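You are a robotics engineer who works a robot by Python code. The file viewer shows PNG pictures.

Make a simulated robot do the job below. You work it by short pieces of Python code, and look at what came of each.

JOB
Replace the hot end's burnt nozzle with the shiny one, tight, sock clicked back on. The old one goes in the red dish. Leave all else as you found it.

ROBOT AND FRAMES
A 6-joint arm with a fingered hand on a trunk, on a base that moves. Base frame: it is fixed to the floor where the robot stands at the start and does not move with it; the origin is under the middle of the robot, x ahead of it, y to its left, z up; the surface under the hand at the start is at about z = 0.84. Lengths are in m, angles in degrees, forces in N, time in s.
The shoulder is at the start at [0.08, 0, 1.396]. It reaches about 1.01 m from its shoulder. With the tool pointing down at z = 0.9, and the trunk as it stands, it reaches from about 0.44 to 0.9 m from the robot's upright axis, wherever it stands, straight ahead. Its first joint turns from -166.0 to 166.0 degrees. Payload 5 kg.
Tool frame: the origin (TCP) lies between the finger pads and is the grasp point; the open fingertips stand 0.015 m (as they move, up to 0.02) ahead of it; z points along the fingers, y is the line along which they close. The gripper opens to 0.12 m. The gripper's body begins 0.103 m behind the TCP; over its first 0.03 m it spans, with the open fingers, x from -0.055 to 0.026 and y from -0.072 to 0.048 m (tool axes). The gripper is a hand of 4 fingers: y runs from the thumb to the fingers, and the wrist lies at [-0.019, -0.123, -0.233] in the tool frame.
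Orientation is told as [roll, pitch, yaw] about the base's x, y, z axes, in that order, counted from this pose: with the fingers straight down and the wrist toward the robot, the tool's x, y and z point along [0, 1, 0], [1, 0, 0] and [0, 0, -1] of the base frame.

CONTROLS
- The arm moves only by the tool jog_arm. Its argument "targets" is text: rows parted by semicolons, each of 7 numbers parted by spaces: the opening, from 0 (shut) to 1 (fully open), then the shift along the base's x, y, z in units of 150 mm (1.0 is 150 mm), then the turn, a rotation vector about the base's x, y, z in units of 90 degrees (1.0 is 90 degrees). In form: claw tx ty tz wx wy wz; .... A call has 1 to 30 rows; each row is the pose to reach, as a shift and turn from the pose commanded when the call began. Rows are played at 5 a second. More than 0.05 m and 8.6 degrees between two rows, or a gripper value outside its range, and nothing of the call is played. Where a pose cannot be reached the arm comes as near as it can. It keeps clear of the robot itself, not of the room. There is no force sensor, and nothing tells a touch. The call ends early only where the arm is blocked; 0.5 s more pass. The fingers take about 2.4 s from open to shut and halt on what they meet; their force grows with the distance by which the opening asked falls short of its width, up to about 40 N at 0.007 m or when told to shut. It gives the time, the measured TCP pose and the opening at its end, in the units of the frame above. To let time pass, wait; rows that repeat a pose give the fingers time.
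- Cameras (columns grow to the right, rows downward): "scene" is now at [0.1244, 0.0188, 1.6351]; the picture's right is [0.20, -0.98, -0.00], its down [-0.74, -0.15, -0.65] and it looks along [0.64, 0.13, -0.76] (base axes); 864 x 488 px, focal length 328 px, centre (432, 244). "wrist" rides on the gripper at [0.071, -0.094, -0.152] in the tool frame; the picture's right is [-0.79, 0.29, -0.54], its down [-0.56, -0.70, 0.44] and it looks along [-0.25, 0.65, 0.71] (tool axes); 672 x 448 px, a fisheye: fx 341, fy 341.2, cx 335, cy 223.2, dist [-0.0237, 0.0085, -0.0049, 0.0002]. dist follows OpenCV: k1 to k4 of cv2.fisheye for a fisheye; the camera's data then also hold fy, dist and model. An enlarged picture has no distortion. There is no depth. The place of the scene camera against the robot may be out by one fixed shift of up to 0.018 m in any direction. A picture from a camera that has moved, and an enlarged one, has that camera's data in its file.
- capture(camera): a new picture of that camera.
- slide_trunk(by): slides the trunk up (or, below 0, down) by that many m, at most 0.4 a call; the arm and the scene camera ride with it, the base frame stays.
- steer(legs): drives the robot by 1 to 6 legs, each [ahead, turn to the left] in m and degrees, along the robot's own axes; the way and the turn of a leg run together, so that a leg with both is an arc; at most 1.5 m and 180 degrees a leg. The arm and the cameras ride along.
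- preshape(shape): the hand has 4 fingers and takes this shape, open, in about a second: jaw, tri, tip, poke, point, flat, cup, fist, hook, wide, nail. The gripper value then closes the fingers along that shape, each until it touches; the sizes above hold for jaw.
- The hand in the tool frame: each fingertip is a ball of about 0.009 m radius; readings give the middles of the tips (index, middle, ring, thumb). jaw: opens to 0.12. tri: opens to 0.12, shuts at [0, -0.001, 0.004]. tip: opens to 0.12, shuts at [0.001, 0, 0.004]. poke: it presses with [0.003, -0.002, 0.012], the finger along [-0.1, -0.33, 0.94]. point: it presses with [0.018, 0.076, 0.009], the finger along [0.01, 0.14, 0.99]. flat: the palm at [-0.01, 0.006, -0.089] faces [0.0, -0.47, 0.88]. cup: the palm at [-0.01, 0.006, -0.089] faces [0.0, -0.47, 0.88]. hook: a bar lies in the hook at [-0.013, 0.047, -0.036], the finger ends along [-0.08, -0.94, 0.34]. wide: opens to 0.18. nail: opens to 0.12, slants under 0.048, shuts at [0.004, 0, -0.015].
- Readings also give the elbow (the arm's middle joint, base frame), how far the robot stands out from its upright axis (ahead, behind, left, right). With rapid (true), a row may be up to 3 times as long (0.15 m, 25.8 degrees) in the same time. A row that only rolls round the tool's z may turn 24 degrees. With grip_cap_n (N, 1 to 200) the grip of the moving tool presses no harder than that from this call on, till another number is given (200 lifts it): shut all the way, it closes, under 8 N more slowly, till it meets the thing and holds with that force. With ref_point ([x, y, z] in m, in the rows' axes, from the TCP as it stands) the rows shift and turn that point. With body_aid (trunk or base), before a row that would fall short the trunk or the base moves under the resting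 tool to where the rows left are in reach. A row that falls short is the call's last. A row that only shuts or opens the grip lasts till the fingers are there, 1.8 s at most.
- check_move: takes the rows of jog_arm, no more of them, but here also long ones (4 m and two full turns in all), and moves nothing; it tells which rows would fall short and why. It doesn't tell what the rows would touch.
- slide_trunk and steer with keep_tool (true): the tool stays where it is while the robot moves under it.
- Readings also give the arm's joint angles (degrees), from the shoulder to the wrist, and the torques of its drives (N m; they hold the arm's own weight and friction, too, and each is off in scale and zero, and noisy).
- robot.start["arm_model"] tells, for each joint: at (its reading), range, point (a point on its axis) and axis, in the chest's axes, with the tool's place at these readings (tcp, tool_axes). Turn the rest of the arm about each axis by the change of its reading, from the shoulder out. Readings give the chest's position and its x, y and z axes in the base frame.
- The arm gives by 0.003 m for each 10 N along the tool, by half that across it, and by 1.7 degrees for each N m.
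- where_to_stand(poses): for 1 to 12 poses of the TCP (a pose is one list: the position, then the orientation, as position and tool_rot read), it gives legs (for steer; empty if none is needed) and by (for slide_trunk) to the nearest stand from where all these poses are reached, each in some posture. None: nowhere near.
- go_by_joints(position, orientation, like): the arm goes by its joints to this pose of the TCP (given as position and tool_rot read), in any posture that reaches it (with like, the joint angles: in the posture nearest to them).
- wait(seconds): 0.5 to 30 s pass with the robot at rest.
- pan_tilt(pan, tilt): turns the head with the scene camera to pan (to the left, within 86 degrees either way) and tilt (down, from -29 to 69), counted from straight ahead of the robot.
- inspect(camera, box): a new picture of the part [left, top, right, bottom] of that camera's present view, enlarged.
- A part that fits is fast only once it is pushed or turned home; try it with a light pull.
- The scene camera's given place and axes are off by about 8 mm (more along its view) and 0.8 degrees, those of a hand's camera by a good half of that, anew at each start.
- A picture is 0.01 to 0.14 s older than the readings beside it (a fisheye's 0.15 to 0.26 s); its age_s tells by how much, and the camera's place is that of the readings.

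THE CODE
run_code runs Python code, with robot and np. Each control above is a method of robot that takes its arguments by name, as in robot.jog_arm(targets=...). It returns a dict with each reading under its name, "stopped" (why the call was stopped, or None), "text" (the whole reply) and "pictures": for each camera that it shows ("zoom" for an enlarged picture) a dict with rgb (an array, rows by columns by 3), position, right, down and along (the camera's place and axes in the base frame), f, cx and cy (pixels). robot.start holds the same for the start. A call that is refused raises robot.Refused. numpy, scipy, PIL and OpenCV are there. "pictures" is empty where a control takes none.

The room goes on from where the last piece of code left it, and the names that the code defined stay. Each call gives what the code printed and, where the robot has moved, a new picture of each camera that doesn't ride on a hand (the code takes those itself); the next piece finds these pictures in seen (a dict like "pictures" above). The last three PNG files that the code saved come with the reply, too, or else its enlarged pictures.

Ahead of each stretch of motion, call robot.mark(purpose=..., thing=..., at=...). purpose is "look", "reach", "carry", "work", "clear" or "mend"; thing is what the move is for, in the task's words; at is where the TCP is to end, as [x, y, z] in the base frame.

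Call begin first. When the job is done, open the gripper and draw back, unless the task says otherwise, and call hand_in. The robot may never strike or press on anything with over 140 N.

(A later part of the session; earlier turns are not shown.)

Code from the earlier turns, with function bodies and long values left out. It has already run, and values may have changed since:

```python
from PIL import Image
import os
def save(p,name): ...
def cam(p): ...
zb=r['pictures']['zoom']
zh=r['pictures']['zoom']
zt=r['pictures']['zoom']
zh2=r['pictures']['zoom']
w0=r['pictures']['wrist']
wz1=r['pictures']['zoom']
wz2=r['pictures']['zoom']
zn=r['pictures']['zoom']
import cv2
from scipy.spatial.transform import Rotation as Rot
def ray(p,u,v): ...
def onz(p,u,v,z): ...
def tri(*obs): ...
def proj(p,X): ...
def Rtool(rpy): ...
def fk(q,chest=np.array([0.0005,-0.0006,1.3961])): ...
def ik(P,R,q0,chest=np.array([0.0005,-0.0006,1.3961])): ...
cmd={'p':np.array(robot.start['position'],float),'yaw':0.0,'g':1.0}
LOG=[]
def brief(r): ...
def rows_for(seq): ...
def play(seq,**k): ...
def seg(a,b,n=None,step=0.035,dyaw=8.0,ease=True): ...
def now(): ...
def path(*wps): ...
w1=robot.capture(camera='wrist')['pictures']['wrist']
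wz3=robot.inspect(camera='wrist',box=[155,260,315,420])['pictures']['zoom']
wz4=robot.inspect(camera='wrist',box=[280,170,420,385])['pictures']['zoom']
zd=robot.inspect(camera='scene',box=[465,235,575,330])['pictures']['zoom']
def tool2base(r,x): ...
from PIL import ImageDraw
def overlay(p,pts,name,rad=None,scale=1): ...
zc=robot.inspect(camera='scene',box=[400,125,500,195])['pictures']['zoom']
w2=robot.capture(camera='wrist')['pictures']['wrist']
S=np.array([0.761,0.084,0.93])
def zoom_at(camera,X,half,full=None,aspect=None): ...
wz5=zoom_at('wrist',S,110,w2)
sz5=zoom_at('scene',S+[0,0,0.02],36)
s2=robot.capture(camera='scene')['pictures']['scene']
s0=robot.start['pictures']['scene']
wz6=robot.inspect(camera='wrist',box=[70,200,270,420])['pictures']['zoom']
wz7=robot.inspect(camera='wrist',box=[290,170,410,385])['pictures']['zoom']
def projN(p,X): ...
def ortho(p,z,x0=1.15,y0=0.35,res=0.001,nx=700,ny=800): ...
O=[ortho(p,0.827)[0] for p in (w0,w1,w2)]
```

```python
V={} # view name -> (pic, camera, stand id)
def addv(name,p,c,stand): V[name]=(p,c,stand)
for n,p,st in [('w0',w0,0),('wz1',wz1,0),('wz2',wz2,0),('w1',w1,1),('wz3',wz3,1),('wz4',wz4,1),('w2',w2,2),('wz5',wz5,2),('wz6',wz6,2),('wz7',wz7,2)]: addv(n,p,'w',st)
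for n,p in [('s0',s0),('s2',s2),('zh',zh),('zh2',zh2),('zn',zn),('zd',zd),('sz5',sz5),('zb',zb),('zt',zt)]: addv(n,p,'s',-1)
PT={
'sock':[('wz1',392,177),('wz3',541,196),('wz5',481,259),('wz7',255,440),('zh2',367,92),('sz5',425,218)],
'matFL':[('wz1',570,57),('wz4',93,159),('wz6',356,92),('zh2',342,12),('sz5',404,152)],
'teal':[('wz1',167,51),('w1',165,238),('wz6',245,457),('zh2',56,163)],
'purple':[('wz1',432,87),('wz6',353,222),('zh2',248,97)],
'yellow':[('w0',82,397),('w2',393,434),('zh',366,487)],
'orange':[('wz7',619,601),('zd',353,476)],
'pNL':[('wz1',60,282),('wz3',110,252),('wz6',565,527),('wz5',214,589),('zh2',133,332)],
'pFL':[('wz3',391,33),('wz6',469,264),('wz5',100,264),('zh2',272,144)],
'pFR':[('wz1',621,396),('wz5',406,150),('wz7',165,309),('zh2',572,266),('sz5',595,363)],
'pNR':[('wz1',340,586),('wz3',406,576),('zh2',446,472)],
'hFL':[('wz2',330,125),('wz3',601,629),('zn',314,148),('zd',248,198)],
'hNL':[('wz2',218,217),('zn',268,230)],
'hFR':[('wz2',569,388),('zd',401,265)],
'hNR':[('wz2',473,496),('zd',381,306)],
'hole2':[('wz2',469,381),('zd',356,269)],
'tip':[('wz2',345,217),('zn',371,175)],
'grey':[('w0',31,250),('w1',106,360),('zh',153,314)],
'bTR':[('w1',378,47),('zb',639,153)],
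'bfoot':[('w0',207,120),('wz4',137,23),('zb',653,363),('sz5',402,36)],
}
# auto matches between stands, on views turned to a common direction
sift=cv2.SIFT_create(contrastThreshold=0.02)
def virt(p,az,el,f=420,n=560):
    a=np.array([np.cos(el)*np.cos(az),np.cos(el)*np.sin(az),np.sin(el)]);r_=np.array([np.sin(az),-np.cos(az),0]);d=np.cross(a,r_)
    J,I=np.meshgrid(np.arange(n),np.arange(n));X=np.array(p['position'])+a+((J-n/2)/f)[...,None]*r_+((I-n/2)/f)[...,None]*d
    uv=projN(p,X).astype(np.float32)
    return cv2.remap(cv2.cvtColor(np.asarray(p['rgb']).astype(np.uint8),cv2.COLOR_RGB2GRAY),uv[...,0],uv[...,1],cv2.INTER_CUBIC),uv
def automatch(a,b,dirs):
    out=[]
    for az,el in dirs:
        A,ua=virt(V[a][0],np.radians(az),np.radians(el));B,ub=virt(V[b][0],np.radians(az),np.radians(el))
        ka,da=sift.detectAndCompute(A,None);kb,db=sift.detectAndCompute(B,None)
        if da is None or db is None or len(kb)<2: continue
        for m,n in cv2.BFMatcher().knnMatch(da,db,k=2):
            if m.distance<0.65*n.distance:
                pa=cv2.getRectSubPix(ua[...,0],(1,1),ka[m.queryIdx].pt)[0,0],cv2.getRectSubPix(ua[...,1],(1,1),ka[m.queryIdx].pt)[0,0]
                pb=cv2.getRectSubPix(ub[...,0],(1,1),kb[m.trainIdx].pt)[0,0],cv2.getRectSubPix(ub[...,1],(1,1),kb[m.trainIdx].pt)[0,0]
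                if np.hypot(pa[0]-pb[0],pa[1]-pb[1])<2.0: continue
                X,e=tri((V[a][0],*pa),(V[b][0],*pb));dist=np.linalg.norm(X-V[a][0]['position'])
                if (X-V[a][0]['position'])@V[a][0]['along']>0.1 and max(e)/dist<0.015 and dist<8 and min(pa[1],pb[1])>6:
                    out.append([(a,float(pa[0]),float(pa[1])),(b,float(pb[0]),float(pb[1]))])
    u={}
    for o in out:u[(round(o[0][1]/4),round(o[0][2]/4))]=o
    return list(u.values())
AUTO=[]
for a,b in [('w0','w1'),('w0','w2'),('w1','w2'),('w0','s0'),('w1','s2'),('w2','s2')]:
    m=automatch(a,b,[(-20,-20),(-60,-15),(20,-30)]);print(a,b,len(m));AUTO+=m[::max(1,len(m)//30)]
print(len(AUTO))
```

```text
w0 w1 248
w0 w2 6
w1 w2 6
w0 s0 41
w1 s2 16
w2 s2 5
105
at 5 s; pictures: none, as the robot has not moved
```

```python
from scipy.sparse import lil_matrix
def corr(p,x,ex=None):
    Rc=np.array([p['right'],p['down'],p['along']]).T
    u,_,vt=np.linalg.svd(Rc);Rc=u@vt
    R2=Rc@Rot.from_rotvec(x[3:6]).as_matrix();pos=np.array(p['position'])+Rc@x[:3]
    if ex is not None:
        pos=pos+ex[:3];R2=Rot.from_rotvec(ex[3:]).as_matrix()@R2
    q={k:v for k,v in p.items()};q.update(position=pos,right=R2[:,0],down=R2[:,1],along=R2[:,2]);return q
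CAL={'w':np.zeros(6),'s':np.zeros(6)};EX={};XP={}
FIX=[] # (view,u,v,X,sigma px): points of known place
def bundle(verbose=True):
    names=list(PT)+['a%d'%i for i in range(len(AUTO))];obs=[PT[k] for k in PT]+AUTO
    stands=sorted({v[2] for v in V.values() if v[2]>=0});ns=len(stands)
    X0=[tri(*[(corr(V[n][0],CAL[V[n][1]]),u,v) for n,u,v in o])[0] for o in obs]
    x0=np.r_[CAL['w'],CAL['s'],np.zeros(6*ns),np.ravel(X0)];off=12+6*ns
    byv={}
    for i,o in enumerate(obs):
        for n,u,v in o: byv.setdefault(n,[]).append((i,u,v))
    byv={n:np.array(l) for n,l in byv.items()}
    def camof(n,x):
        p,c,st=V[n]
        return corr(p,x[0:6] if c=='w' else x[6:12],x[12+6*stands.index(st):18+6*stands.index(st)] if st>=0 else None)
    def f(x):
        X=x[off:].reshape(-1,3);res=[]
        for n,l in byv.items():
            q=camof(n,x);sg=0.7 if q['f']<400 else 1.5
            res.append(((projN(q,X[l[:,0].astype(int)])-l[:,1:])/sg).ravel())
        for n,u,v,Xk,sg in FIX: res.append((projN(camof(n,x),Xk)-[u,v])/sg)
        res.append(x[:6]/np.r_[[0.005]*3,[np.radians(.5)]*3]);res.append(x[6:12]/np.r_[[0.014]*3,[np.radians(.8)]*3])
        res.append(x[12:off]/np.tile(np.r_[[0.0005]*3,[np.radians(.1)]*3],ns))
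        return np.concatenate(res)
    m=len(f(x0));Sp=lil_matrix((m,len(x0)));Sp[:,:off]=1;k=0
    for n,l in byv.items():
        for i in l[:,0].astype(int): Sp[k:k+2,off+3*i:off+3*i+3]=1;k+=2
    from scipy.optimize._numdiff import approx_derivative
    x=x0.copy()
    for it in range(15):
        r=f(x);J=approx_derivative(f,x,method='2-point',abs_step=1e-7,sparsity=Sp).toarray()
        w=np.ones(m);w[:k]=1/(1+(r[:k]/(2 if it>3 else 10))**2)
        H=J.T@(J*w[:,None]);x=x-np.linalg.solve(H+1e-3*np.eye(len(x)),J.T@(w*r))
    C=np.linalg.inv(H+1e-3*np.eye(len(x)));sd=np.sqrt(np.diag(C))
    CAL['w']=x[:6];CAL['s']=x[6:12]
    for j,st in enumerate(stands):EX[st]=x[12+6*j:18+6*j]
    for i,n in enumerate(PT):XP[n]=x[off+3*i:off+3*i+3]
    if verbose:
        print('med res',np.median(abs(r[:k])));print('w',x[:3],np.degrees(x[3:6]),'sd',sd[:3],np.degrees(sd[3:6]));print('s',x[6:9],np.degrees(x[9:12]),'sd',sd[6:9])
        for st in stands: print(st,EX[st][:3],np.degrees(EX[st][3:]))
        for i,n in enumerate(PT):print(n,XP[n],sd[off+3*i:off+3*i+3],[round(float(np.linalg.norm(projN(camof(a,x),XP[n])-[u,v])),1) for a,u,v in PT[n]])
import time;t=time.time();bundle();print(time.time()-t)
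def CW(p): return corr(p,CAL['w'])
def CS(p): return corr(p,CAL['s'])
rl=LOG[-1]
overlay(CW(wz7),[tool2base(rl,t) for t in rl['fingertips']],'a.png',0.009)
overlay(CS(sz5),[tool2base(rl,t) for t in rl['fingertips']],'b.png',0.009)
```

```text
med res 0.1288995761132128
w [-0.0057  0.0073 -0.0124] [ 0.1239 -0.6006 -0.1995] sd [0.0027 0.0023 0.0035] [0.1755 0.1598 0.1792]
s [-0.0027  0.0054  0.0211] [-0.1895 -0.0569  0.1698] sd [0.003  0.0039 0.005 ]
0 [-0.0002  0.0001  0.0002] [ 0.0491 -0.052  -0.0064]
1 [ 0.     -0.0002 -0.0002] [-0.0383  0.058   0.0029]
2 [0.0001 0.0001 0.    ] [ 0.0058 -0.0002  0.0226]
sock [0.7488 0.0915 0.9658] [0.0008 0.0008 0.0049] [0.2, 1.2, 0.8, 1.0, 1.4, 0.5]
matFL [0.9101 0.1218 0.8404] [0.0013 0.0011 0.0054] [0.7, 0.5, 0.4, 0.8, 0.5]
teal [0.8133 0.2199 0.8321] [0.0012 0.0013 0.0053] [1.6, 0.4, 1.0, 0.8]
purple [0.8633 0.1521 0.8316] [0.0012 0.0011 0.0054] [0.4, 0.2, 0.5]
yellow [0.5565 0.0478 0.8331] [0.0016 0.0014 0.0052] [0.1, 0.8, 1.3]
orange [ 0.5453 -0.0834  0.8326] [0.0017 0.0015 0.0053] [0.0, 0.0]
pNL [0.718  0.1677 0.855 ] [0.0011 0.0012 0.0051] [0.5, 0.9, 2.5, 1.8, 0.4]
pFL [0.8186 0.1348 0.8548] [0.001  0.001  0.0052] [0.8, 0.4, 0.5, 0.7]
pFR [0.7792 0.015  0.8554] [0.0009 0.0009 0.0052] [0.7, 0.7, 0.8, 1.1, 1.1]
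pNR [0.6795 0.0481 0.8531] [0.0011 0.001  0.0052] [0.2, 1.0, 1.0]
hFL [ 0.6877 -0.0146  0.8561] [0.0011 0.001  0.0052] [0.2, 0.1, 0.3, 0.6]
hNL [ 0.6598 -0.0053  0.8562] [0.0012 0.001  0.0053] [0.5, 0.6]
hFR [ 0.66   -0.0989  0.8564] [0.0013 0.0013 0.0055] [0.2, 0.5]
hNR [ 0.6321 -0.0895  0.8568] [0.0013 0.0012 0.0054] [0.2, 0.4]
hole2 [ 0.652  -0.0755  0.8576] [0.0013 0.0012 0.0055] [0.3, 0.7]
tip [ 0.6679 -0.0284  0.8755] [0.0012 0.001  0.0052] [0.1, 0.1]
grey [0.6567 0.2015 0.83  ] [0.0015 0.0015 0.0055] [1.0, 0.8, 2.4]
bTR [0.9583 0.1519 1.0973] [0.0051 0.0012 0.0053] [0.2, 0.6]
bfoot [1.0013 0.1381 0.8341] [0.0038 0.0014 0.0063] [0.3, 0.5, 0.2, 0.7]
1.3976333141326904
at 5 s; pictures: a.png, b.png
```

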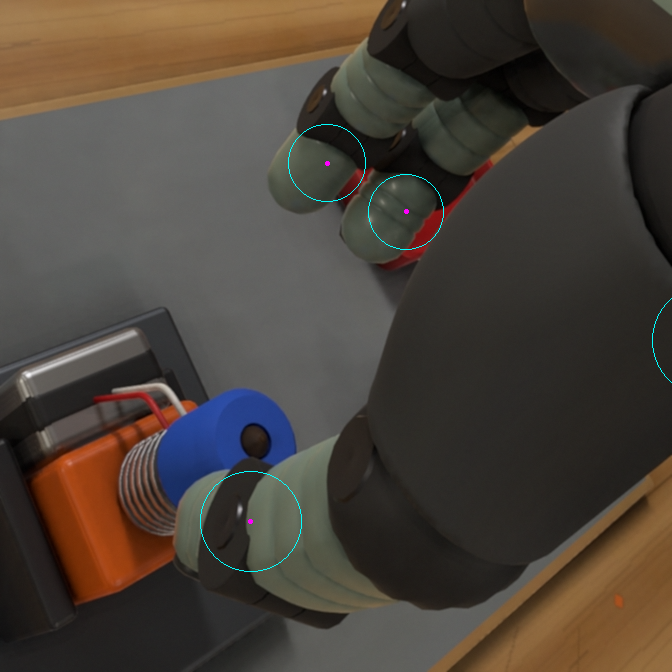

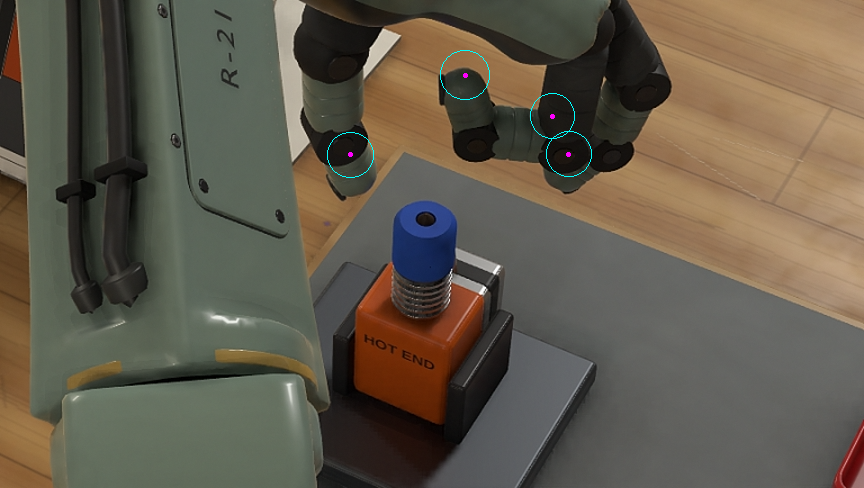

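```python
r1,r2=LOG[0],LOG[1]
FIX[:]=[('wz7',302,178,tool2base(r2,r2['fingertips'][0]),5),('wz7',377,228,tool2base(r2,r2['fingertips'][1]),5),
 ('wz4',301,183,tool2base(r1,r1['fingertips'][0]),5),('wz4',376,230,tool2base(r1,r1['fingertips'][1]),5),
 ('sz5',351,176,tool2base(r2,r2['fingertips'][3]),3),('sz5',567,172,tool2base(r2,r2['fingertips'][1]),3),('sz5',461,89,tool2base(r2,r2['fingertips'][2]),3)]
bundle()
overlay(CW(wz7),[tool2base(rl,t) for t in rl['fingertips']],'a.png',0.009)
def rings(p,specs,name,extra=(),rad=0.009):
    im=Image.fromarray(np.asarray(p['rgb']).astype(np.uint8));d=ImageDraw.Draw(im)
    a=np.linspace(0,2*np.pi,49)
    for (x,y,z,r_) in specs:
        uv=projN(p,np.stack([x+r_*np.cos(a),y+r_*np.sin(a),np.full(49,z)],-1));d.line([tuple(t) for t in uv],fill=(0,255,0))
    for X in extra:
        u,v=proj(p,X);rr=rad*p['f']/((np.array(X)-p['position'])@p['along']);d.ellipse([u-rr,v-rr,u+rr,v+rr],outline=(0,255,255));d.point((u,v),fill=(255,0,255))
    im.save(name)
sx,sy,sz=XP['sock']
sp=[(sx,sy,sz,0.010),(sx,sy,sz-0.005,0.013),(sx,sy,sz-0.031,0.013)]
rings(CS(sz5),sp,'b.png',[tool2base(rl,t) for t in rl['fingertips']]);rings(CW(wz3),sp,'c.png')
```

```text
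med res 0.1279768114680065
w [-0.0007  0.0039 -0.0181] [ 0.1495 -0.5872 -0.2281] sd [0.0009 0.0008 0.0014] [0.1726 0.1572 0.1691]
s [-0.0017 -0.0004  0.0167] [-0.1916 -0.0825  0.1351] sd [0.0027 0.0023 0.0039]
0 [-0.0002  0.0003  0.0001] [ 0.0761 -0.0391  0.0121]
1 [-0.0002 -0.0003 -0.0003] [-0.0392  0.0723 -0.    ]
2 [ 0.     -0.0002  0.0002] [-0.0297  0.0154  0.008 ]
sock [0.7483 0.091  0.9751] [0.0006 0.0005 0.0008] [0.3, 1.2, 0.8, 0.9, 1.2, 0.5]
matFL [0.9088 0.1213 0.8503] [0.0012 0.0009 0.0017] [0.8, 0.4, 0.4, 0.8, 0.5]
teal [0.8125 0.219  0.8421] [0.001  0.001  0.0016] [1.5, 0.4, 0.9, 0.8]
purple [0.8623 0.1515 0.8416] [0.001  0.0009 0.0016] [0.4, 0.2, 0.5]
yellow [0.5566 0.0473 0.8431] [0.0013 0.0011 0.0016] [0.1, 0.8, 1.2]
orange [ 0.5455 -0.0833  0.8427] [0.0014 0.0014 0.0016] [0.0, 0.0]
pNL [0.7176 0.1669 0.8647] [0.0008 0.0008 0.0012] [0.5, 0.8, 2.4, 1.9, 0.4]
pFL [0.8177 0.1342 0.8646] [0.0008 0.0007 0.0014] [0.9, 0.3, 0.5, 0.7]
pFR [0.7786 0.0149 0.8652] [0.0007 0.0007 0.0012] [0.7, 0.7, 0.8, 1.1, 1.1]
pNR [0.6793 0.0477 0.8628] [0.0008 0.0007 0.0014] [0.2, 1.1, 1.1]
hFL [ 0.6875 -0.0147  0.8659] [0.0009 0.0007 0.0013] [0.1, 0.3, 0.2, 0.6]
hNL [ 0.6596 -0.0055  0.866 ] [0.0009 0.0008 0.0016] [0.5, 0.5]
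hFR [ 0.6599 -0.0988  0.8663] [0.0011 0.0011 0.0022] [0.2, 0.5]
hNR [ 0.6321 -0.0894  0.8666] [0.0011 0.0011 0.0021] [0.2, 0.4]
hole2 [ 0.652  -0.0755  0.8674] [0.001  0.001  0.0022] [0.3, 0.7]
tip [ 0.6678 -0.0285  0.8853] [0.0009 0.0008 0.0016] [0.0, 0.0]
grey [0.6565 0.2005 0.8399] [0.0012 0.0012 0.0023] [1.0, 0.8, 2.4]
bTR [0.9575 0.1514 1.1058] [0.0051 0.0011 0.0024] [0.2, 0.7]
bfoot [0.9994 0.1376 0.8443] [0.0036 0.0012 0.0036] [0.2, 0.4, 0.2, 0.6]
at 5 s; pictures: a.png, b.png, c.png
```

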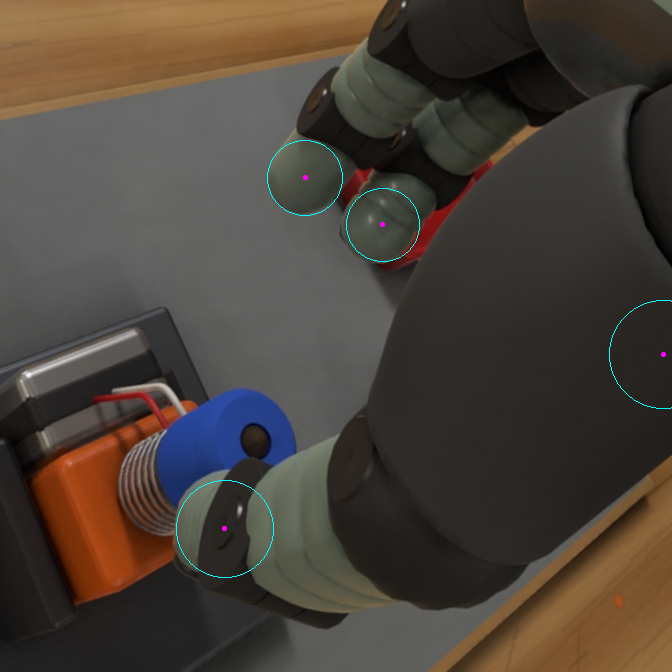

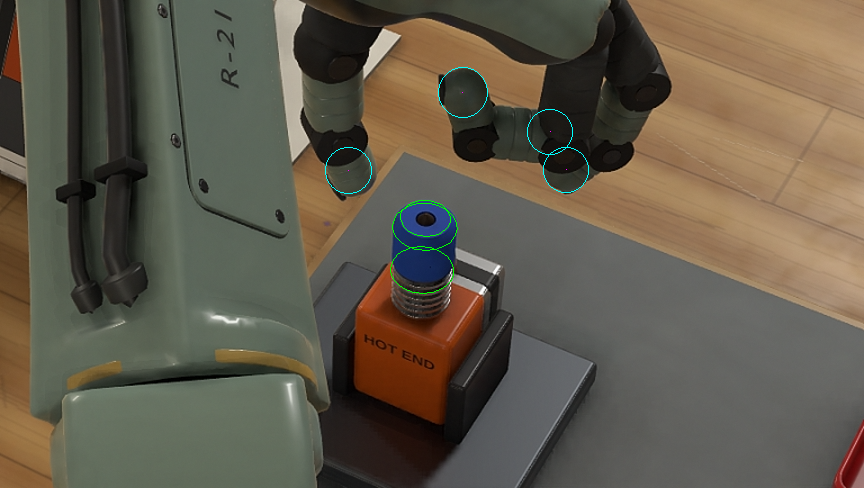

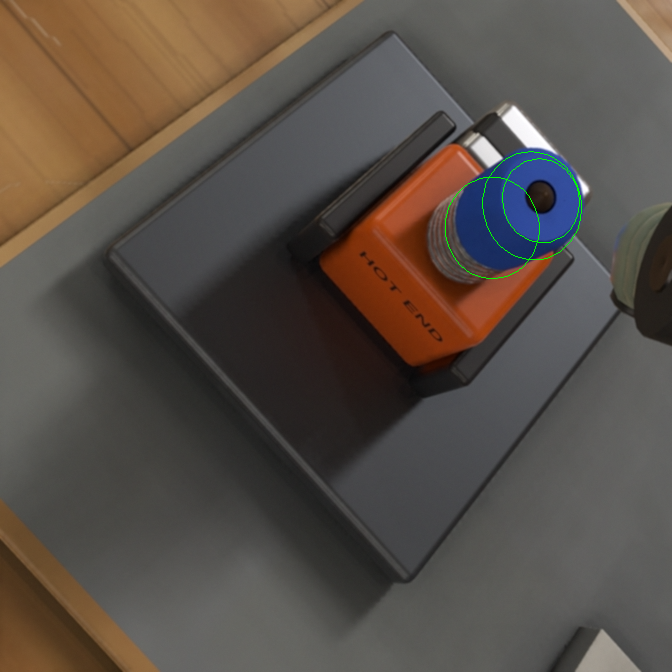

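```python
cmd['p']=cmd['p']+np.array([0.0003,-0.0018,0.0012])
AX=np.array([0.7483,0.0910])
def tcp_for(xy,z,yaw,c=(-0.0004,0.001)):
    o=Rtool([0,0,yaw])@np.array([c[0],c[1],0]);return np.array([xy[0]-o[0],xy[1]-o[1],z])
G=tcp_for(AX,0.964,-70)
robot.mark(purpose='reach',thing='sock',at=G.tolist())
seq=path((0.48,G+[0,0,0.022],-70,dict(n=2)),(0.38,G,-70,dict(n=3)),(0.0,G,-70,dict(n=1)))
r=play(seq,grip_cap_n=20)
def look(X,hw=70,hs=26):
    global lw,ls,lwf
    lwf=robot.capture(camera='wrist')['pictures']['wrist']
    u,v=proj(CW(lwf),X)
    lw=robot.inspect(camera='wrist',box=[int(max(0,u-hw)),int(max(0,v-hw)),int(min(672,u+hw)),int(min(448,v+hw))])['pictures']['zoom']
    u,v=proj(CS(s2),X)
    ls=robot.inspect(camera='scene',box=[int(u-hs*1.77),int(v-hs),int(u+hs*1.77),int(v+hs)])['pictures']['zoom']
    save(lw,'a.png');save(ls,'b.png')
look(G)
```

```text
t 8.6 stop None pos [0.7488, 0.0931, 0.9627] rot [0.0, -0.2, -69.9] w 0.0158
  tips [[0.012, 0.0154, 0.0048], [-0.0113, 0.0174, 0.004], [-0.0328, -0.0078, -0.0711], [-0.0006, -0.0195, 0.0034]]
  q [-18.4, 42.9, 0.0, 65.6, -38.4, -103.6, 77.3] tau [2.35, 25.86, -1.46, 10.64, -1.06, 0.53, -0.38]
at 9 s; pictures: scene, a.png, b.png
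```

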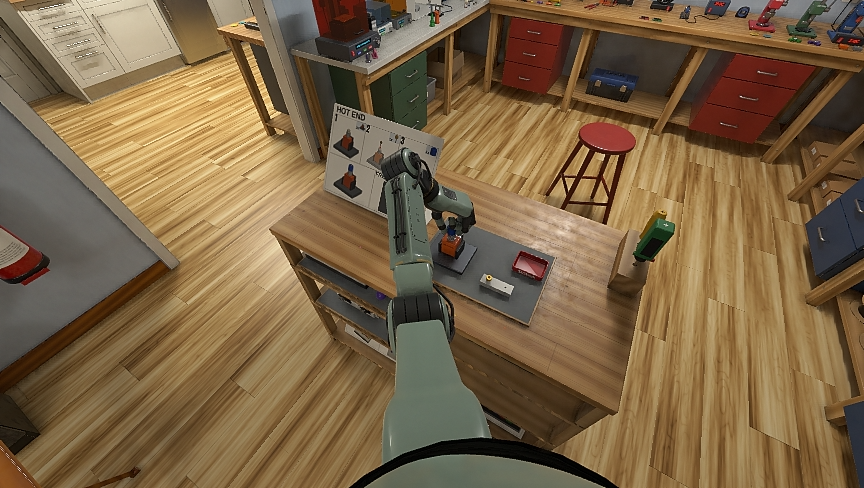

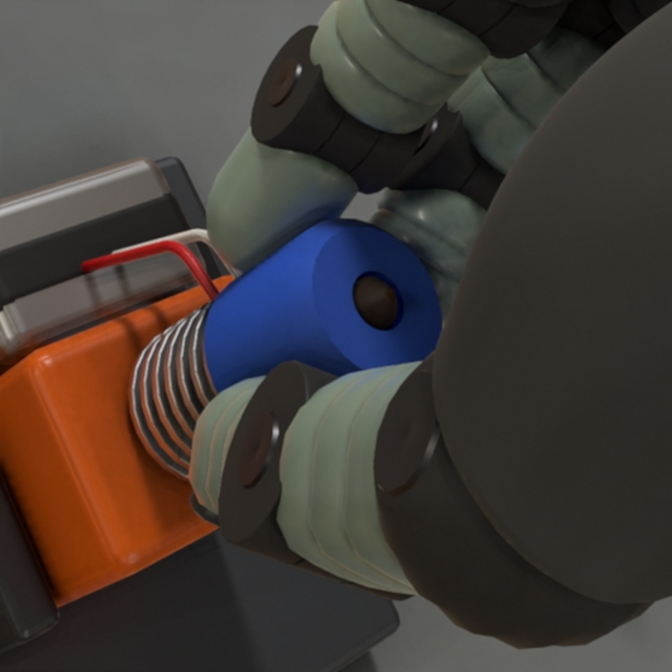

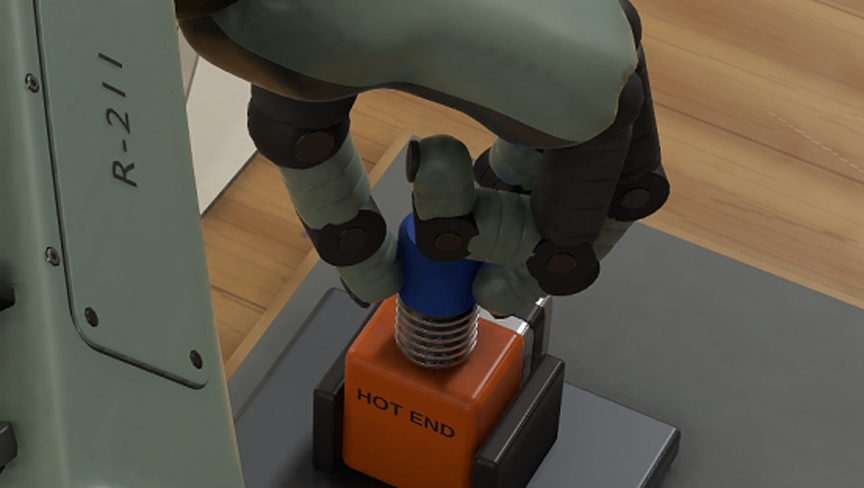

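```python
Gs=cmd['p'].copy(); sock_grip=dict(pic=lw,scene=ls,r=LOG[-1])
robot.mark(purpose='work',thing='sock',at=(Gs+[0,0,0.04]).tolist())
r=play(path((0.0,Gs+[0,0,0.014],-70,dict(n=5))))
look(Gs)
```

```text
t 9.9 stop None pos [0.7492, 0.0925, 0.9776] rot [0.1, -0.2, -70.0] w 0.0151
  tips [[0.012, 0.0154, 0.0048], [-0.0109, 0.0169, 0.006], [-0.0336, -0.005, -0.0779], [0.0008, -0.0191, 0.0028]]
  q [-18.4, 43.5, 0.0, 67.0, -38.7, -105.1, 76.1] tau [1.48, 25.42, -1.56, 9.14, -0.81, 0.6, -0.32]
at 10 s; pictures: scene, a.png, b.png
```

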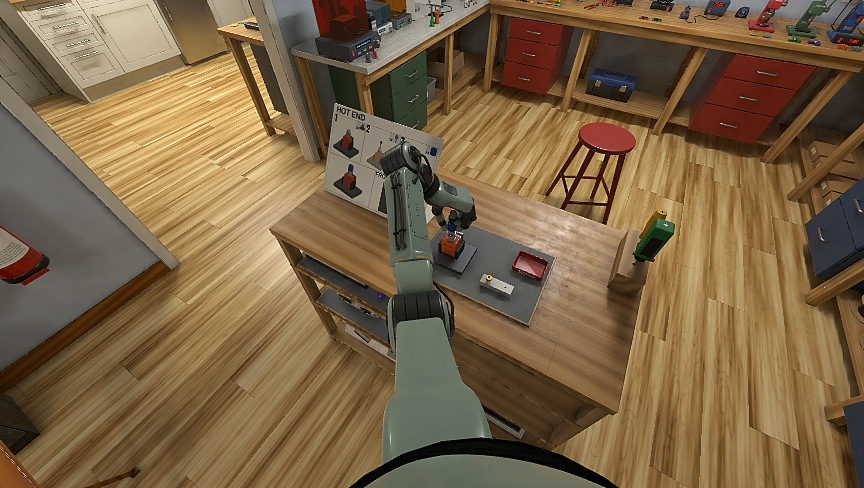

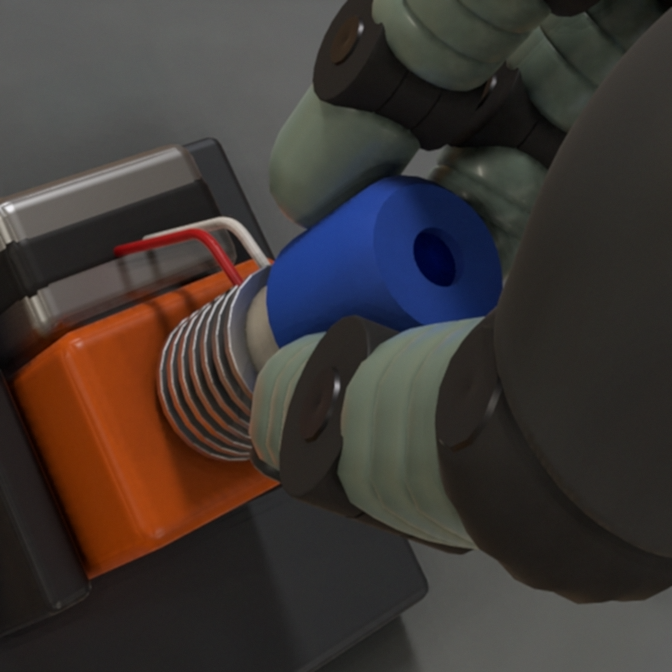

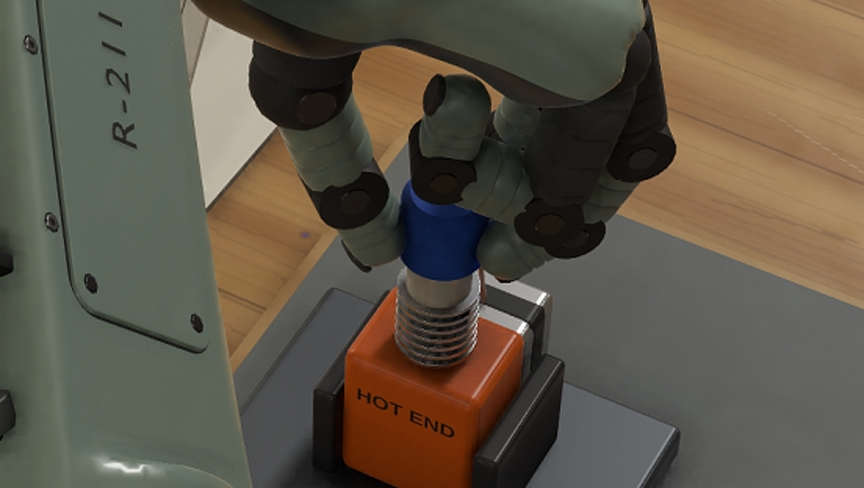

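```python
REST=np.array([0.795,-0.048])
robot.mark(purpose='carry',thing='sock',at=[REST[0],REST[1],0.865])
p0=cmd['p'].copy()
seq=path((0,Gs+[0,0,0.042],-70,dict(n=3)),(0,[0.755,0.068,1.012],-68,dict(n=1)),(0,[0.780,-0.005,0.995],-62,dict(n=2)),(0,[0.792,-0.040,0.965],-58,dict(n=2)),
  (0,[*REST,0.925],-56,dict(n=2)),(0,[*REST,0.89],-56,dict(n=2)),(0,[*REST,0.873],-56,dict(n=2)))
r=play(seq)
look(cmd['p'],hw=80)
save(lwf,'c.png')
```

```text
t 13.1 stop None pos [0.7956, -0.0485, 0.8729] rot [0.1, 0.1, -56.2] w 0.0145
  tips [[0.012, 0.0154, 0.0048], [-0.0118, 0.017, 0.0043], [-0.0336, -0.005, -0.0779], [0.001, -0.0196, 0.0039]]
  q [-3.9, 39.8, 0.0, 56.5, -32.0, -77.8, 61.7] tau [1.18, 25.77, -1.85, 9.55, -0.67, 0.98, -0.31]
at 13 s; pictures: scene, a.png, b.png, c.png
```

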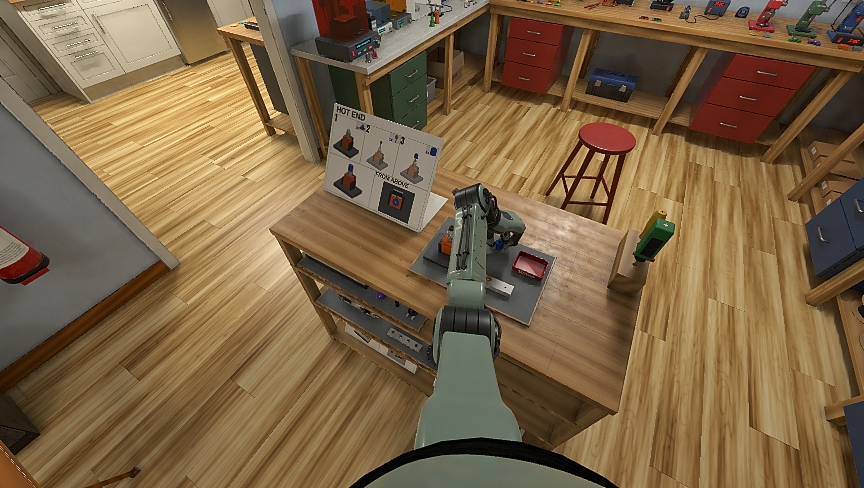

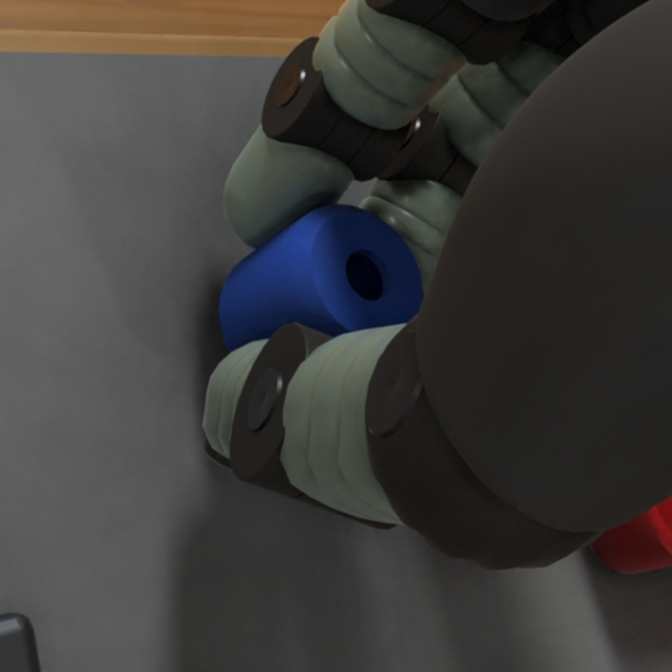

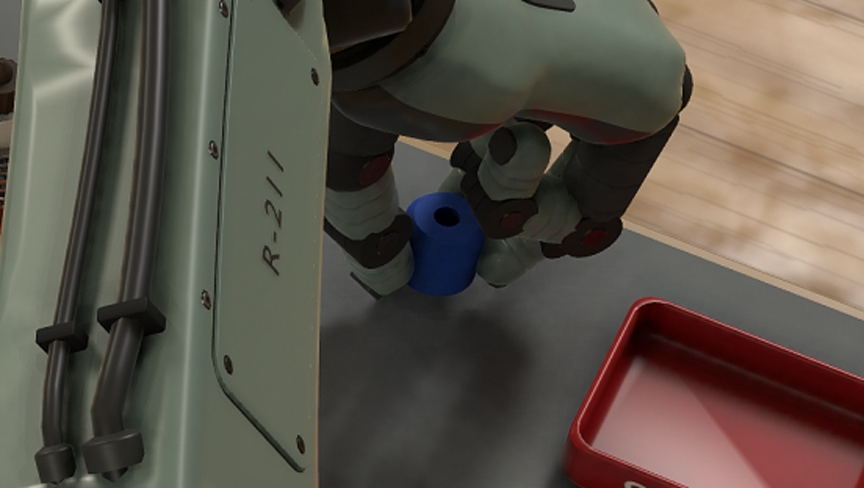

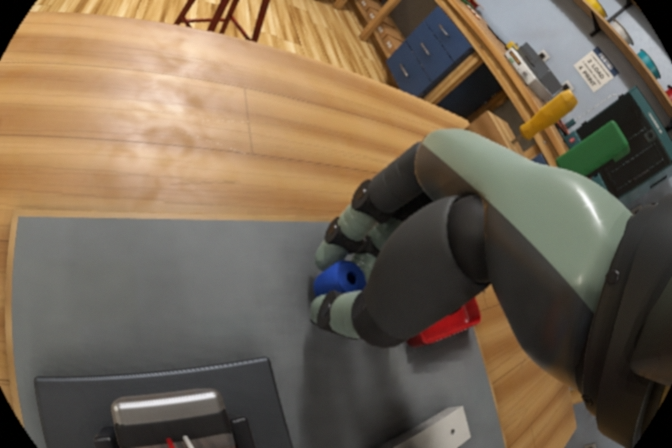

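```python
w3=lwf; lw3,ls3=lw,ls
wz8=robot.inspect(camera='wrist',box=[5,200,290,440])['pictures']['zoom']
wz9=robot.inspect(camera='wrist',box=[390,280,500,448])['pictures']['zoom']
print('hole',tri((CW(lw3),365,275),(CS(ls3),447,215)))
print('hole prev',tri((CW(sock_grip['pic']),379,300),(CW(wz1),392,177)))
x,y,z=tri((CW(lw3),365,275),(CS(ls3),447,215))[0]
rl=LOG[-1];tp=[tool2base(rl,t) for t in rl['fingertips']]
sp=[(x,y,z,0.0105),(x,y,z-0.004,0.013),(x,y,z-0.024,0.013)]
rings(CW(lw3),sp,'t1.png',tp);rings(CS(ls3),sp,'t2.png',tp)
def hcat(names,out):
    ims=[Image.open(n) for n in names];W=sum(i.width for i in ims);H=max(i.height for i in ims)
    o=Image.new('RGB',(W,H));x_=0
    for i in ims:o.paste(i,(x_,0));x_+=i.width
    o.save(out)
    for n in names: os.remove(n)
hcat(['t1.png','t2.png'],'a.png');save(wz8,'b.png');save(wz9,'c.png')
```

```text
hole (array([ 0.7979, -0.0479,  0.8841]), [0.0001, 0.0001])
hole prev (array([0.7483, 0.091 , 0.9734]), [0.0008, 0.0008])
at 13 s; pictures: a.png, b.png, c.png
```

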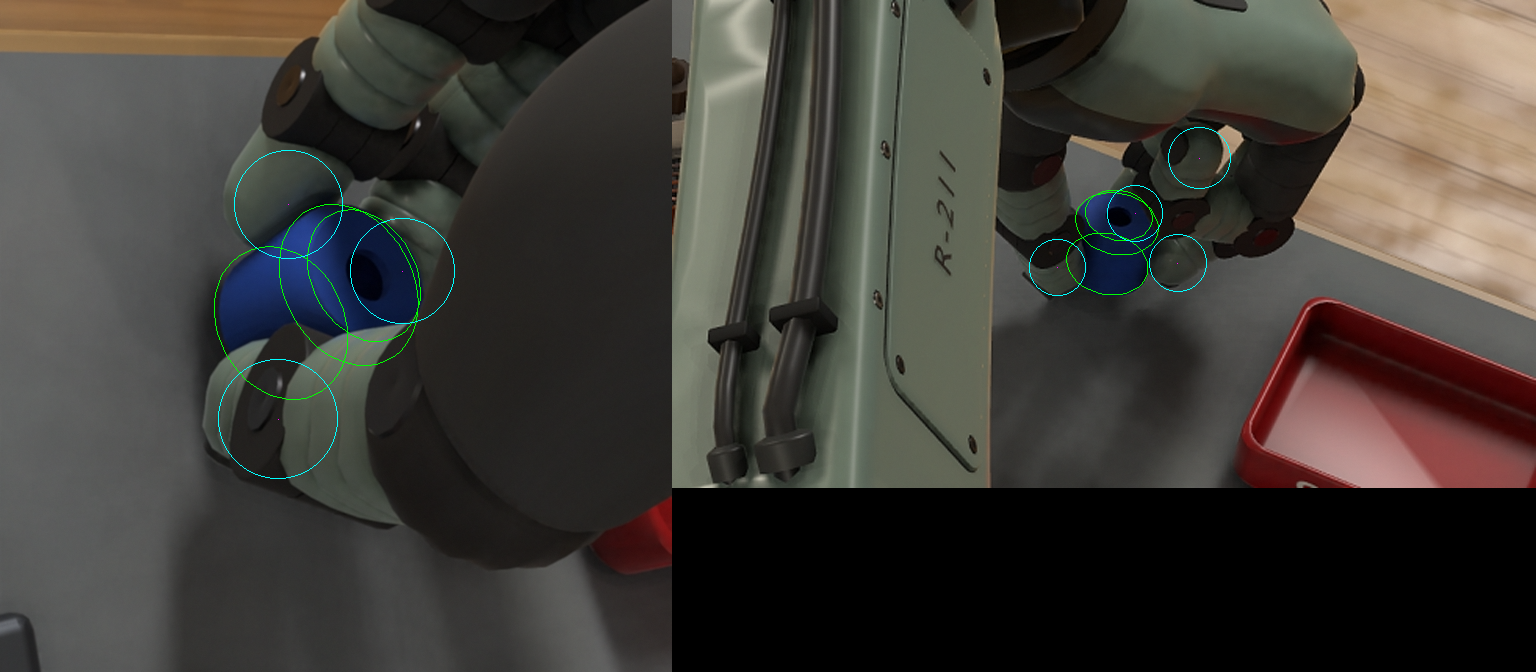

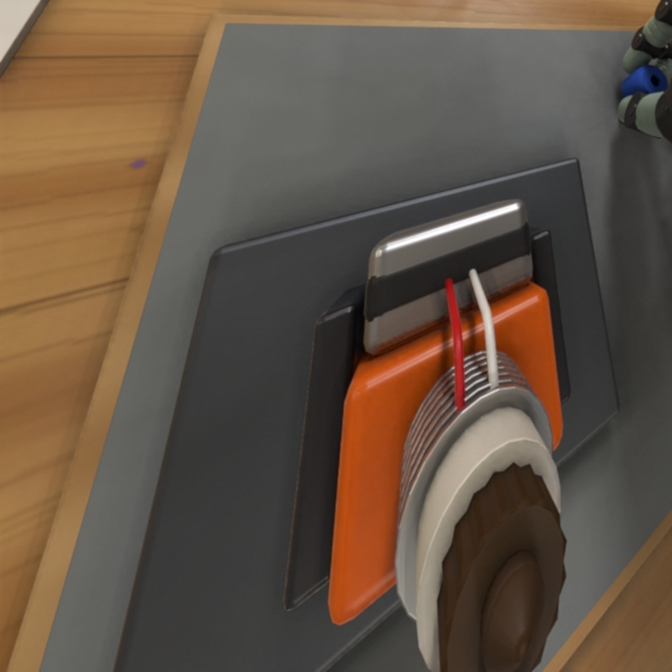

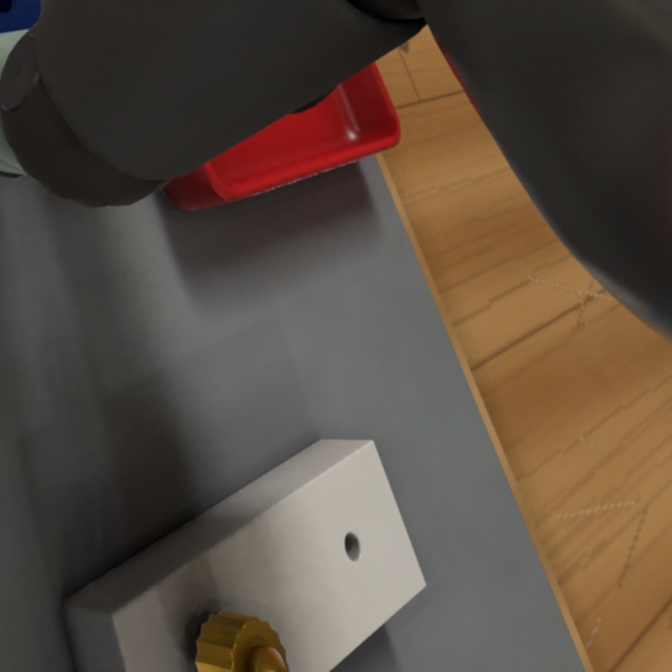

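```python
addv('wz8',wz8,'w',3);addv('wz9',wz9,'w',3)
for k,o in dict(matFL=('wz8',226,23),purple=('wz8',138,163),pFL=('wz8',217,252),pFR=('wz8',577,160),pNR=('wz8',617,410),hFR=('wz9',373,441),hNR=('wz9',425,584),hole2=('wz9',352,546),hFL=('wz9',113,613)).items(): PT[k].append(o)
bundle()
r=play(path((0,[*REST,0.8655],-56,dict(n=3))))
look(cmd['p'],hw=60,hs=22)
```

```text
med res 0.13705396107367496
w [-0.0001  0.0043 -0.0195] [ 0.2305 -0.6387 -0.3025] sd [0.0007 0.0006 0.001 ] [0.1434 0.1341 0.1535]
s [-0.0008  0.0009  0.0117] [-0.1503 -0.158   0.0331] sd [0.0023 0.0019 0.0026]
0 [0.     0.0001 0.0002] [ 0.0462 -0.057   0.0221]
1 [-0.0003  0.0001 -0.0003] [-0.0248  0.0499  0.0306]
2 [ 0.0004 -0.0003  0.0001] [ 0.0065 -0.0399  0.0275]
3 [-0.0005  0.      0.0002] [-0.0068  0.0541 -0.0549]
sock [0.7482 0.091  0.9748] [0.0006 0.0005 0.0008] [0.2, 0.8, 0.8, 0.8, 1.4, 0.5]
matFL [0.9097 0.122  0.8493] [0.001  0.0008 0.0014] [0.8, 0.3, 0.3, 0.9, 0.4, 0.1]
teal [0.8126 0.2199 0.8408] [0.001  0.0008 0.0014] [1.6, 0.5, 1.1, 0.7]
purple [0.863  0.152  0.8401] [0.0009 0.0008 0.0013] [0.6, 0.3, 0.8, 0.1]
yellow [0.5557 0.0467 0.8417] [0.001  0.001  0.0015] [0.1, 0.8, 1.2]
orange [ 0.5447 -0.0848  0.8413] [0.001  0.0012 0.0014] [0.0, 0.0]
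pNL [0.7172 0.1673 0.8637] [0.0008 0.0007 0.0011] [0.3, 0.9, 2.3, 2.0, 0.4]
pFL [0.8182 0.1345 0.8631] [0.0007 0.0007 0.0011] [0.8, 0.6, 0.2, 1.2, 0.1]
pFR [0.779  0.0146 0.864 ] [0.0006 0.0006 0.001 ] [0.7, 0.7, 0.7, 1.3, 1.2, 0.6]
pNR [0.6786 0.0476 0.8628] [0.0007 0.0006 0.001 ] [1.6, 1.3, 1.5, 0.4]
hFL [ 0.6875 -0.0155  0.8646] [0.0006 0.0006 0.001 ] [0.4, 0.7, 0.4, 0.5, 0.4]
hNL [ 0.6594 -0.0062  0.8647] [0.0008 0.0007 0.0014] [0.6, 0.6]
hFR [ 0.66   -0.1001  0.8646] [0.0008 0.0008 0.0011] [0.4, 0.5, 0.3]
hNR [ 0.6321 -0.091   0.8644] [0.0008 0.0008 0.0011] [0.8, 0.9, 0.8]
hole2 [ 0.6522 -0.0769  0.8646] [0.0007 0.0007 0.0011] [0.6, 1.3, 0.2]
tip [ 0.6677 -0.0294  0.8841] [0.0008 0.0007 0.0014] [0.1, 0.2]
grey [0.6557 0.2009 0.8387] [0.0012 0.0011 0.0022] [1.1, 0.8, 2.6]
bTR [0.9581 0.1522 1.1065] [0.0051 0.001  0.0024] [0.2, 0.8]
bfoot [1.0008 0.1385 0.8433] [0.0036 0.0011 0.0035] [0.3, 0.4, 0.2, 0.6]
t 14.0 stop None pos [0.7954, -0.0467, 0.864] rot [0.1, 0.3, -56.1] w 0.0145
  tips [[0.012, 0.0154, 0.0048], [-0.0118, 0.017, 0.0043], [-0.0336, -0.005, -0.0779], [0.001, -0.0196, 0.0039]]
  q [-4.0, 39.9, 0.0, 55.0, -32.2, -76.6, 62.6] tau [1.32, 26.17, -1.07, 10.35, -0.74, 1.01, -0.31]
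at 14 s; pictures: scene, a.png, b.png
```

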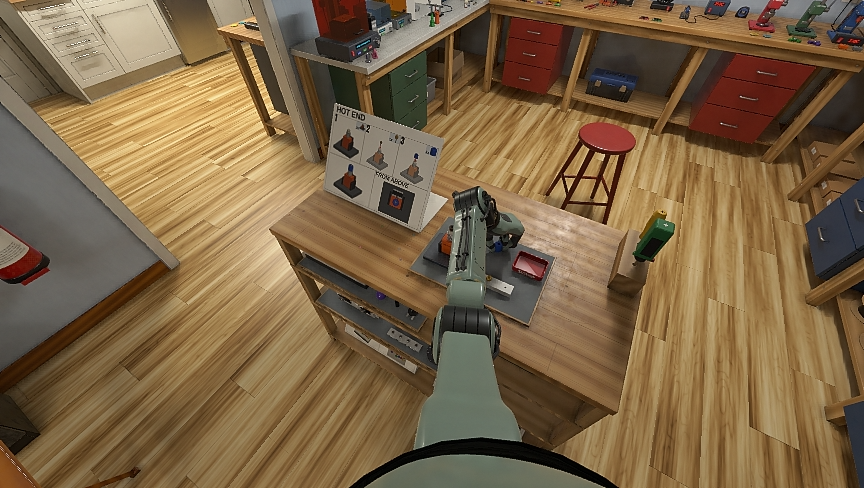

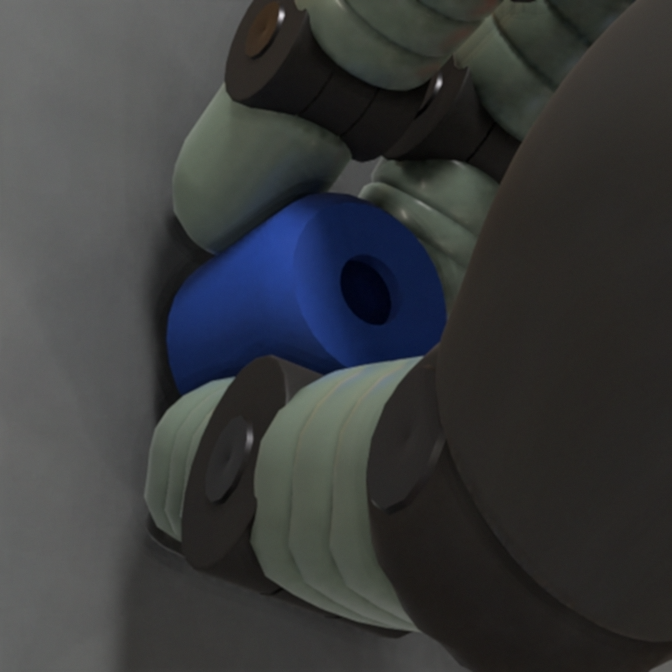

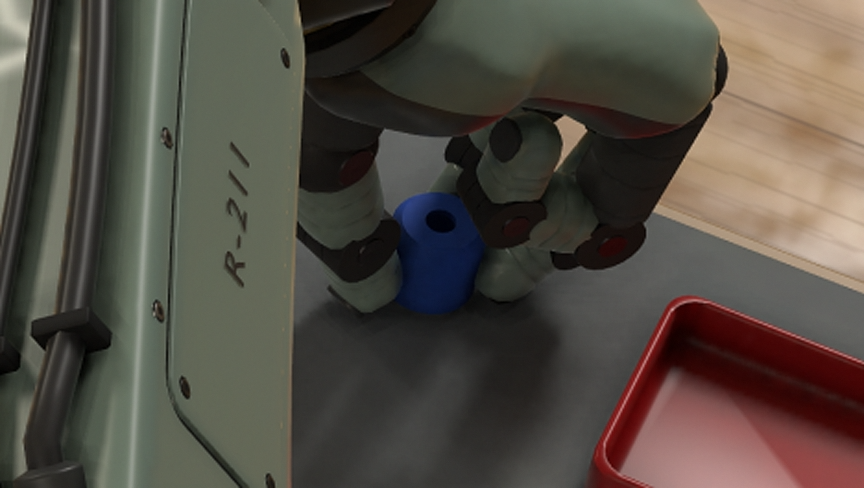

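```python
AX=np.array([0.7482,0.0910])
robot.mark(purpose='clear',thing='sock',at=[*REST,0.92])
r=play(path((0.30,cmd['p'],-56,dict(n=1)),(0.33,[*REST,0.875],-56,dict(n=1)),(0.33,[*REST,0.905],-56,dict(n=2))))
T=tcp_for(AX,1.0,-92)
robot.mark(purpose='reach',thing='burnt nozzle',at=T.tolist())
r=play(path((0.33,[0.792,-0.040,0.945],-60,dict(n=1)),(0.33,[0.785,-0.02,0.985],-67,dict(n=1)),(0.33,[0.772,0.02,1.005],-75,dict(n=1)),(0.33,[0.757,0.062,1.008],-83,dict(n=1)),(0.33,T,-92,dict(n=2))))
look(np.array([*AX,0.972]),hw=60,hs=22)
u,v=proj(CS(s2),[*REST,0.86]); zs=robot.inspect(camera='scene',box=[int(u-60),int(v-20),int(u+60),int(v+50)])['pictures']['zoom'];save(zs,'c.png')
```

```text
t 16.3 stop None pos [0.7947, -0.0482, 0.9036] rot [0.1, 0.3, -56.1] w 0.0386
  tips [[0.0112, 0.0284, 0.0049], [-0.0124, 0.0288, 0.0046], [-0.0334, -0.0092, -0.0661], [0.0007, -0.0298, 0.0031]]
  q [-4.0, 40.0, 0.0, 61.2, -31.6, -82.0, 59.1] tau [1.79, 26.0, -1.61, 10.25, -0.67, 0.91, -0.37]
t 18.1 stop None pos [0.7482, 0.0937, 0.9995] rot [0.0, 0.0, -92.2] w 0.0386
  tips [[0.0112, 0.0284, 0.0049], [-0.0124, 0.0288, 0.0046], [-0.0334, -0.0092, -0.0661], [0.0007, -0.0298, 0.0031]]
  q [-18.4, 53.6, 0.0, 50.9, -38.1, -113.8, 97.5] tau [1.32, 27.11, -1.96, 9.02, -0.77, 0.12, -0.43]
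at 18 s; pictures: scene, a.png, b.png, c.png
```

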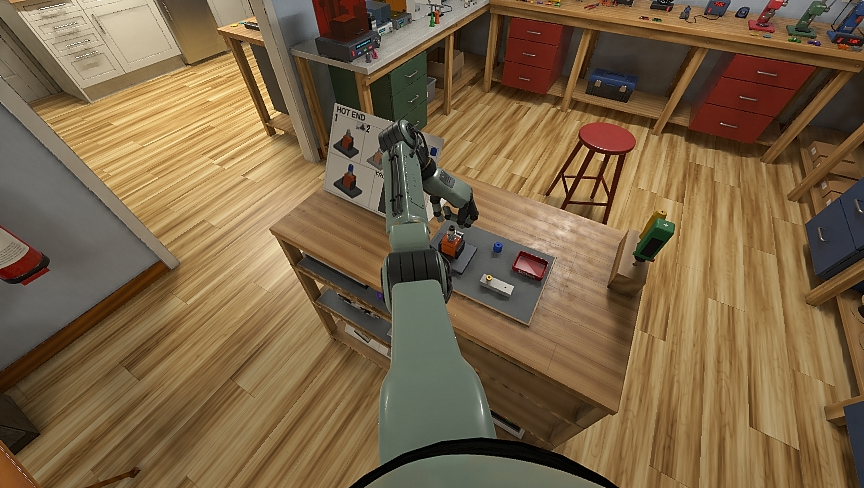

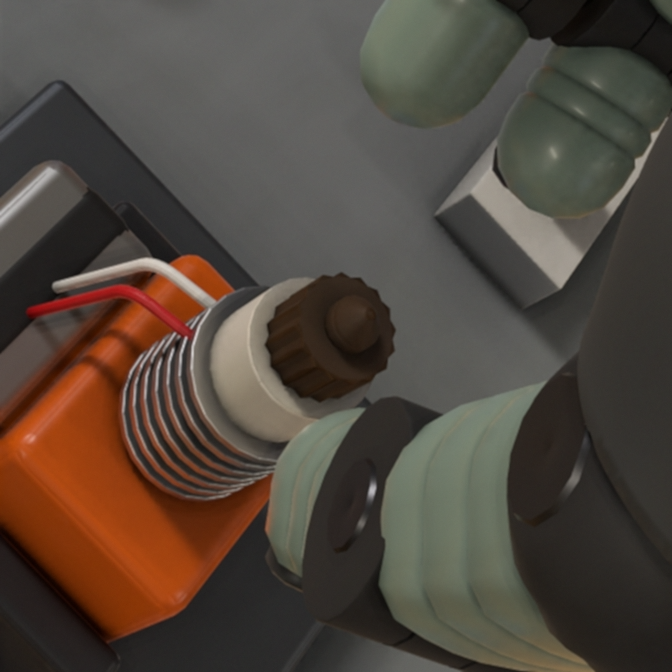

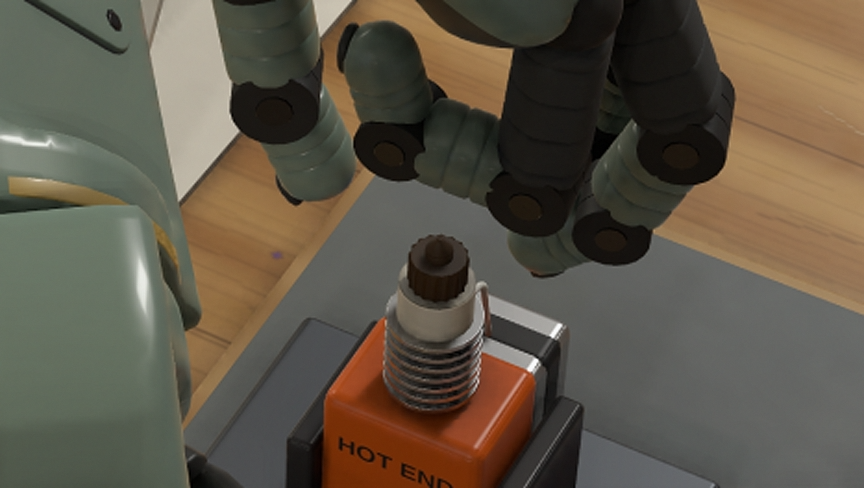

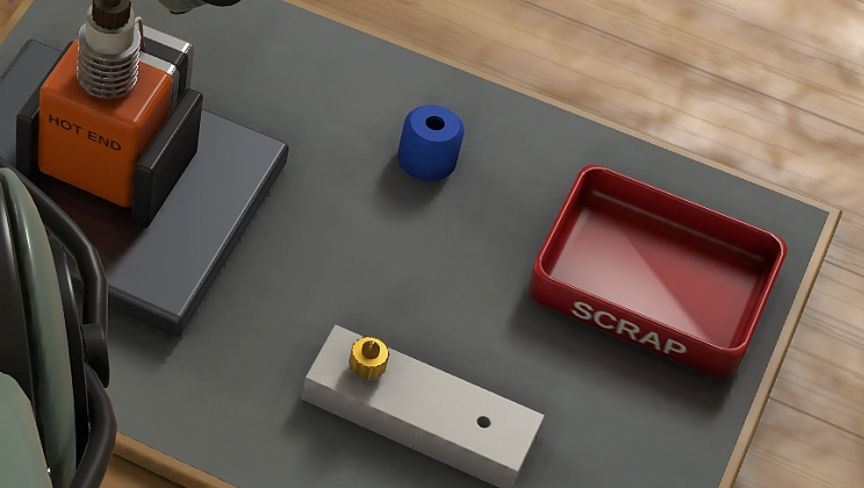

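```python
lw4,ls4,w4=lw,ls,lwf
wz10=robot.inspect(camera='wrist',box=[100,150,360,440])['pictures']['zoom'];save(wz10,'b.png')
print(tri((CW(lw4),346,329),(CS(ls4),439,257)))
print(tri((CW(lw4),367,317),(CS(ls4),440,241)))
rl=LOG[-1];tp=[tool2base(rl,t) for t in rl['fingertips']]
x,y=AX
sp=[(x,y,0.9695,0.008),(x,y,0.9595,0.008),(x,y,0.9595,0.0102),(x,y,0.9495,0.0102),(x,y,0.9495,0.013)]
rings(CW(lw4),sp,'t1.png',tp);rings(CS(ls4),sp,'t2.png',tp);hcat(['t1.png','t2.png'],'a.png')
```

```text
(array([0.7474, 0.0911, 0.971 ]), [0.0008, 0.0008])
(array([0.7475, 0.0912, 0.9766]), [0.0008, 0.0008])
at 18 s; pictures: b.png, a.png
```

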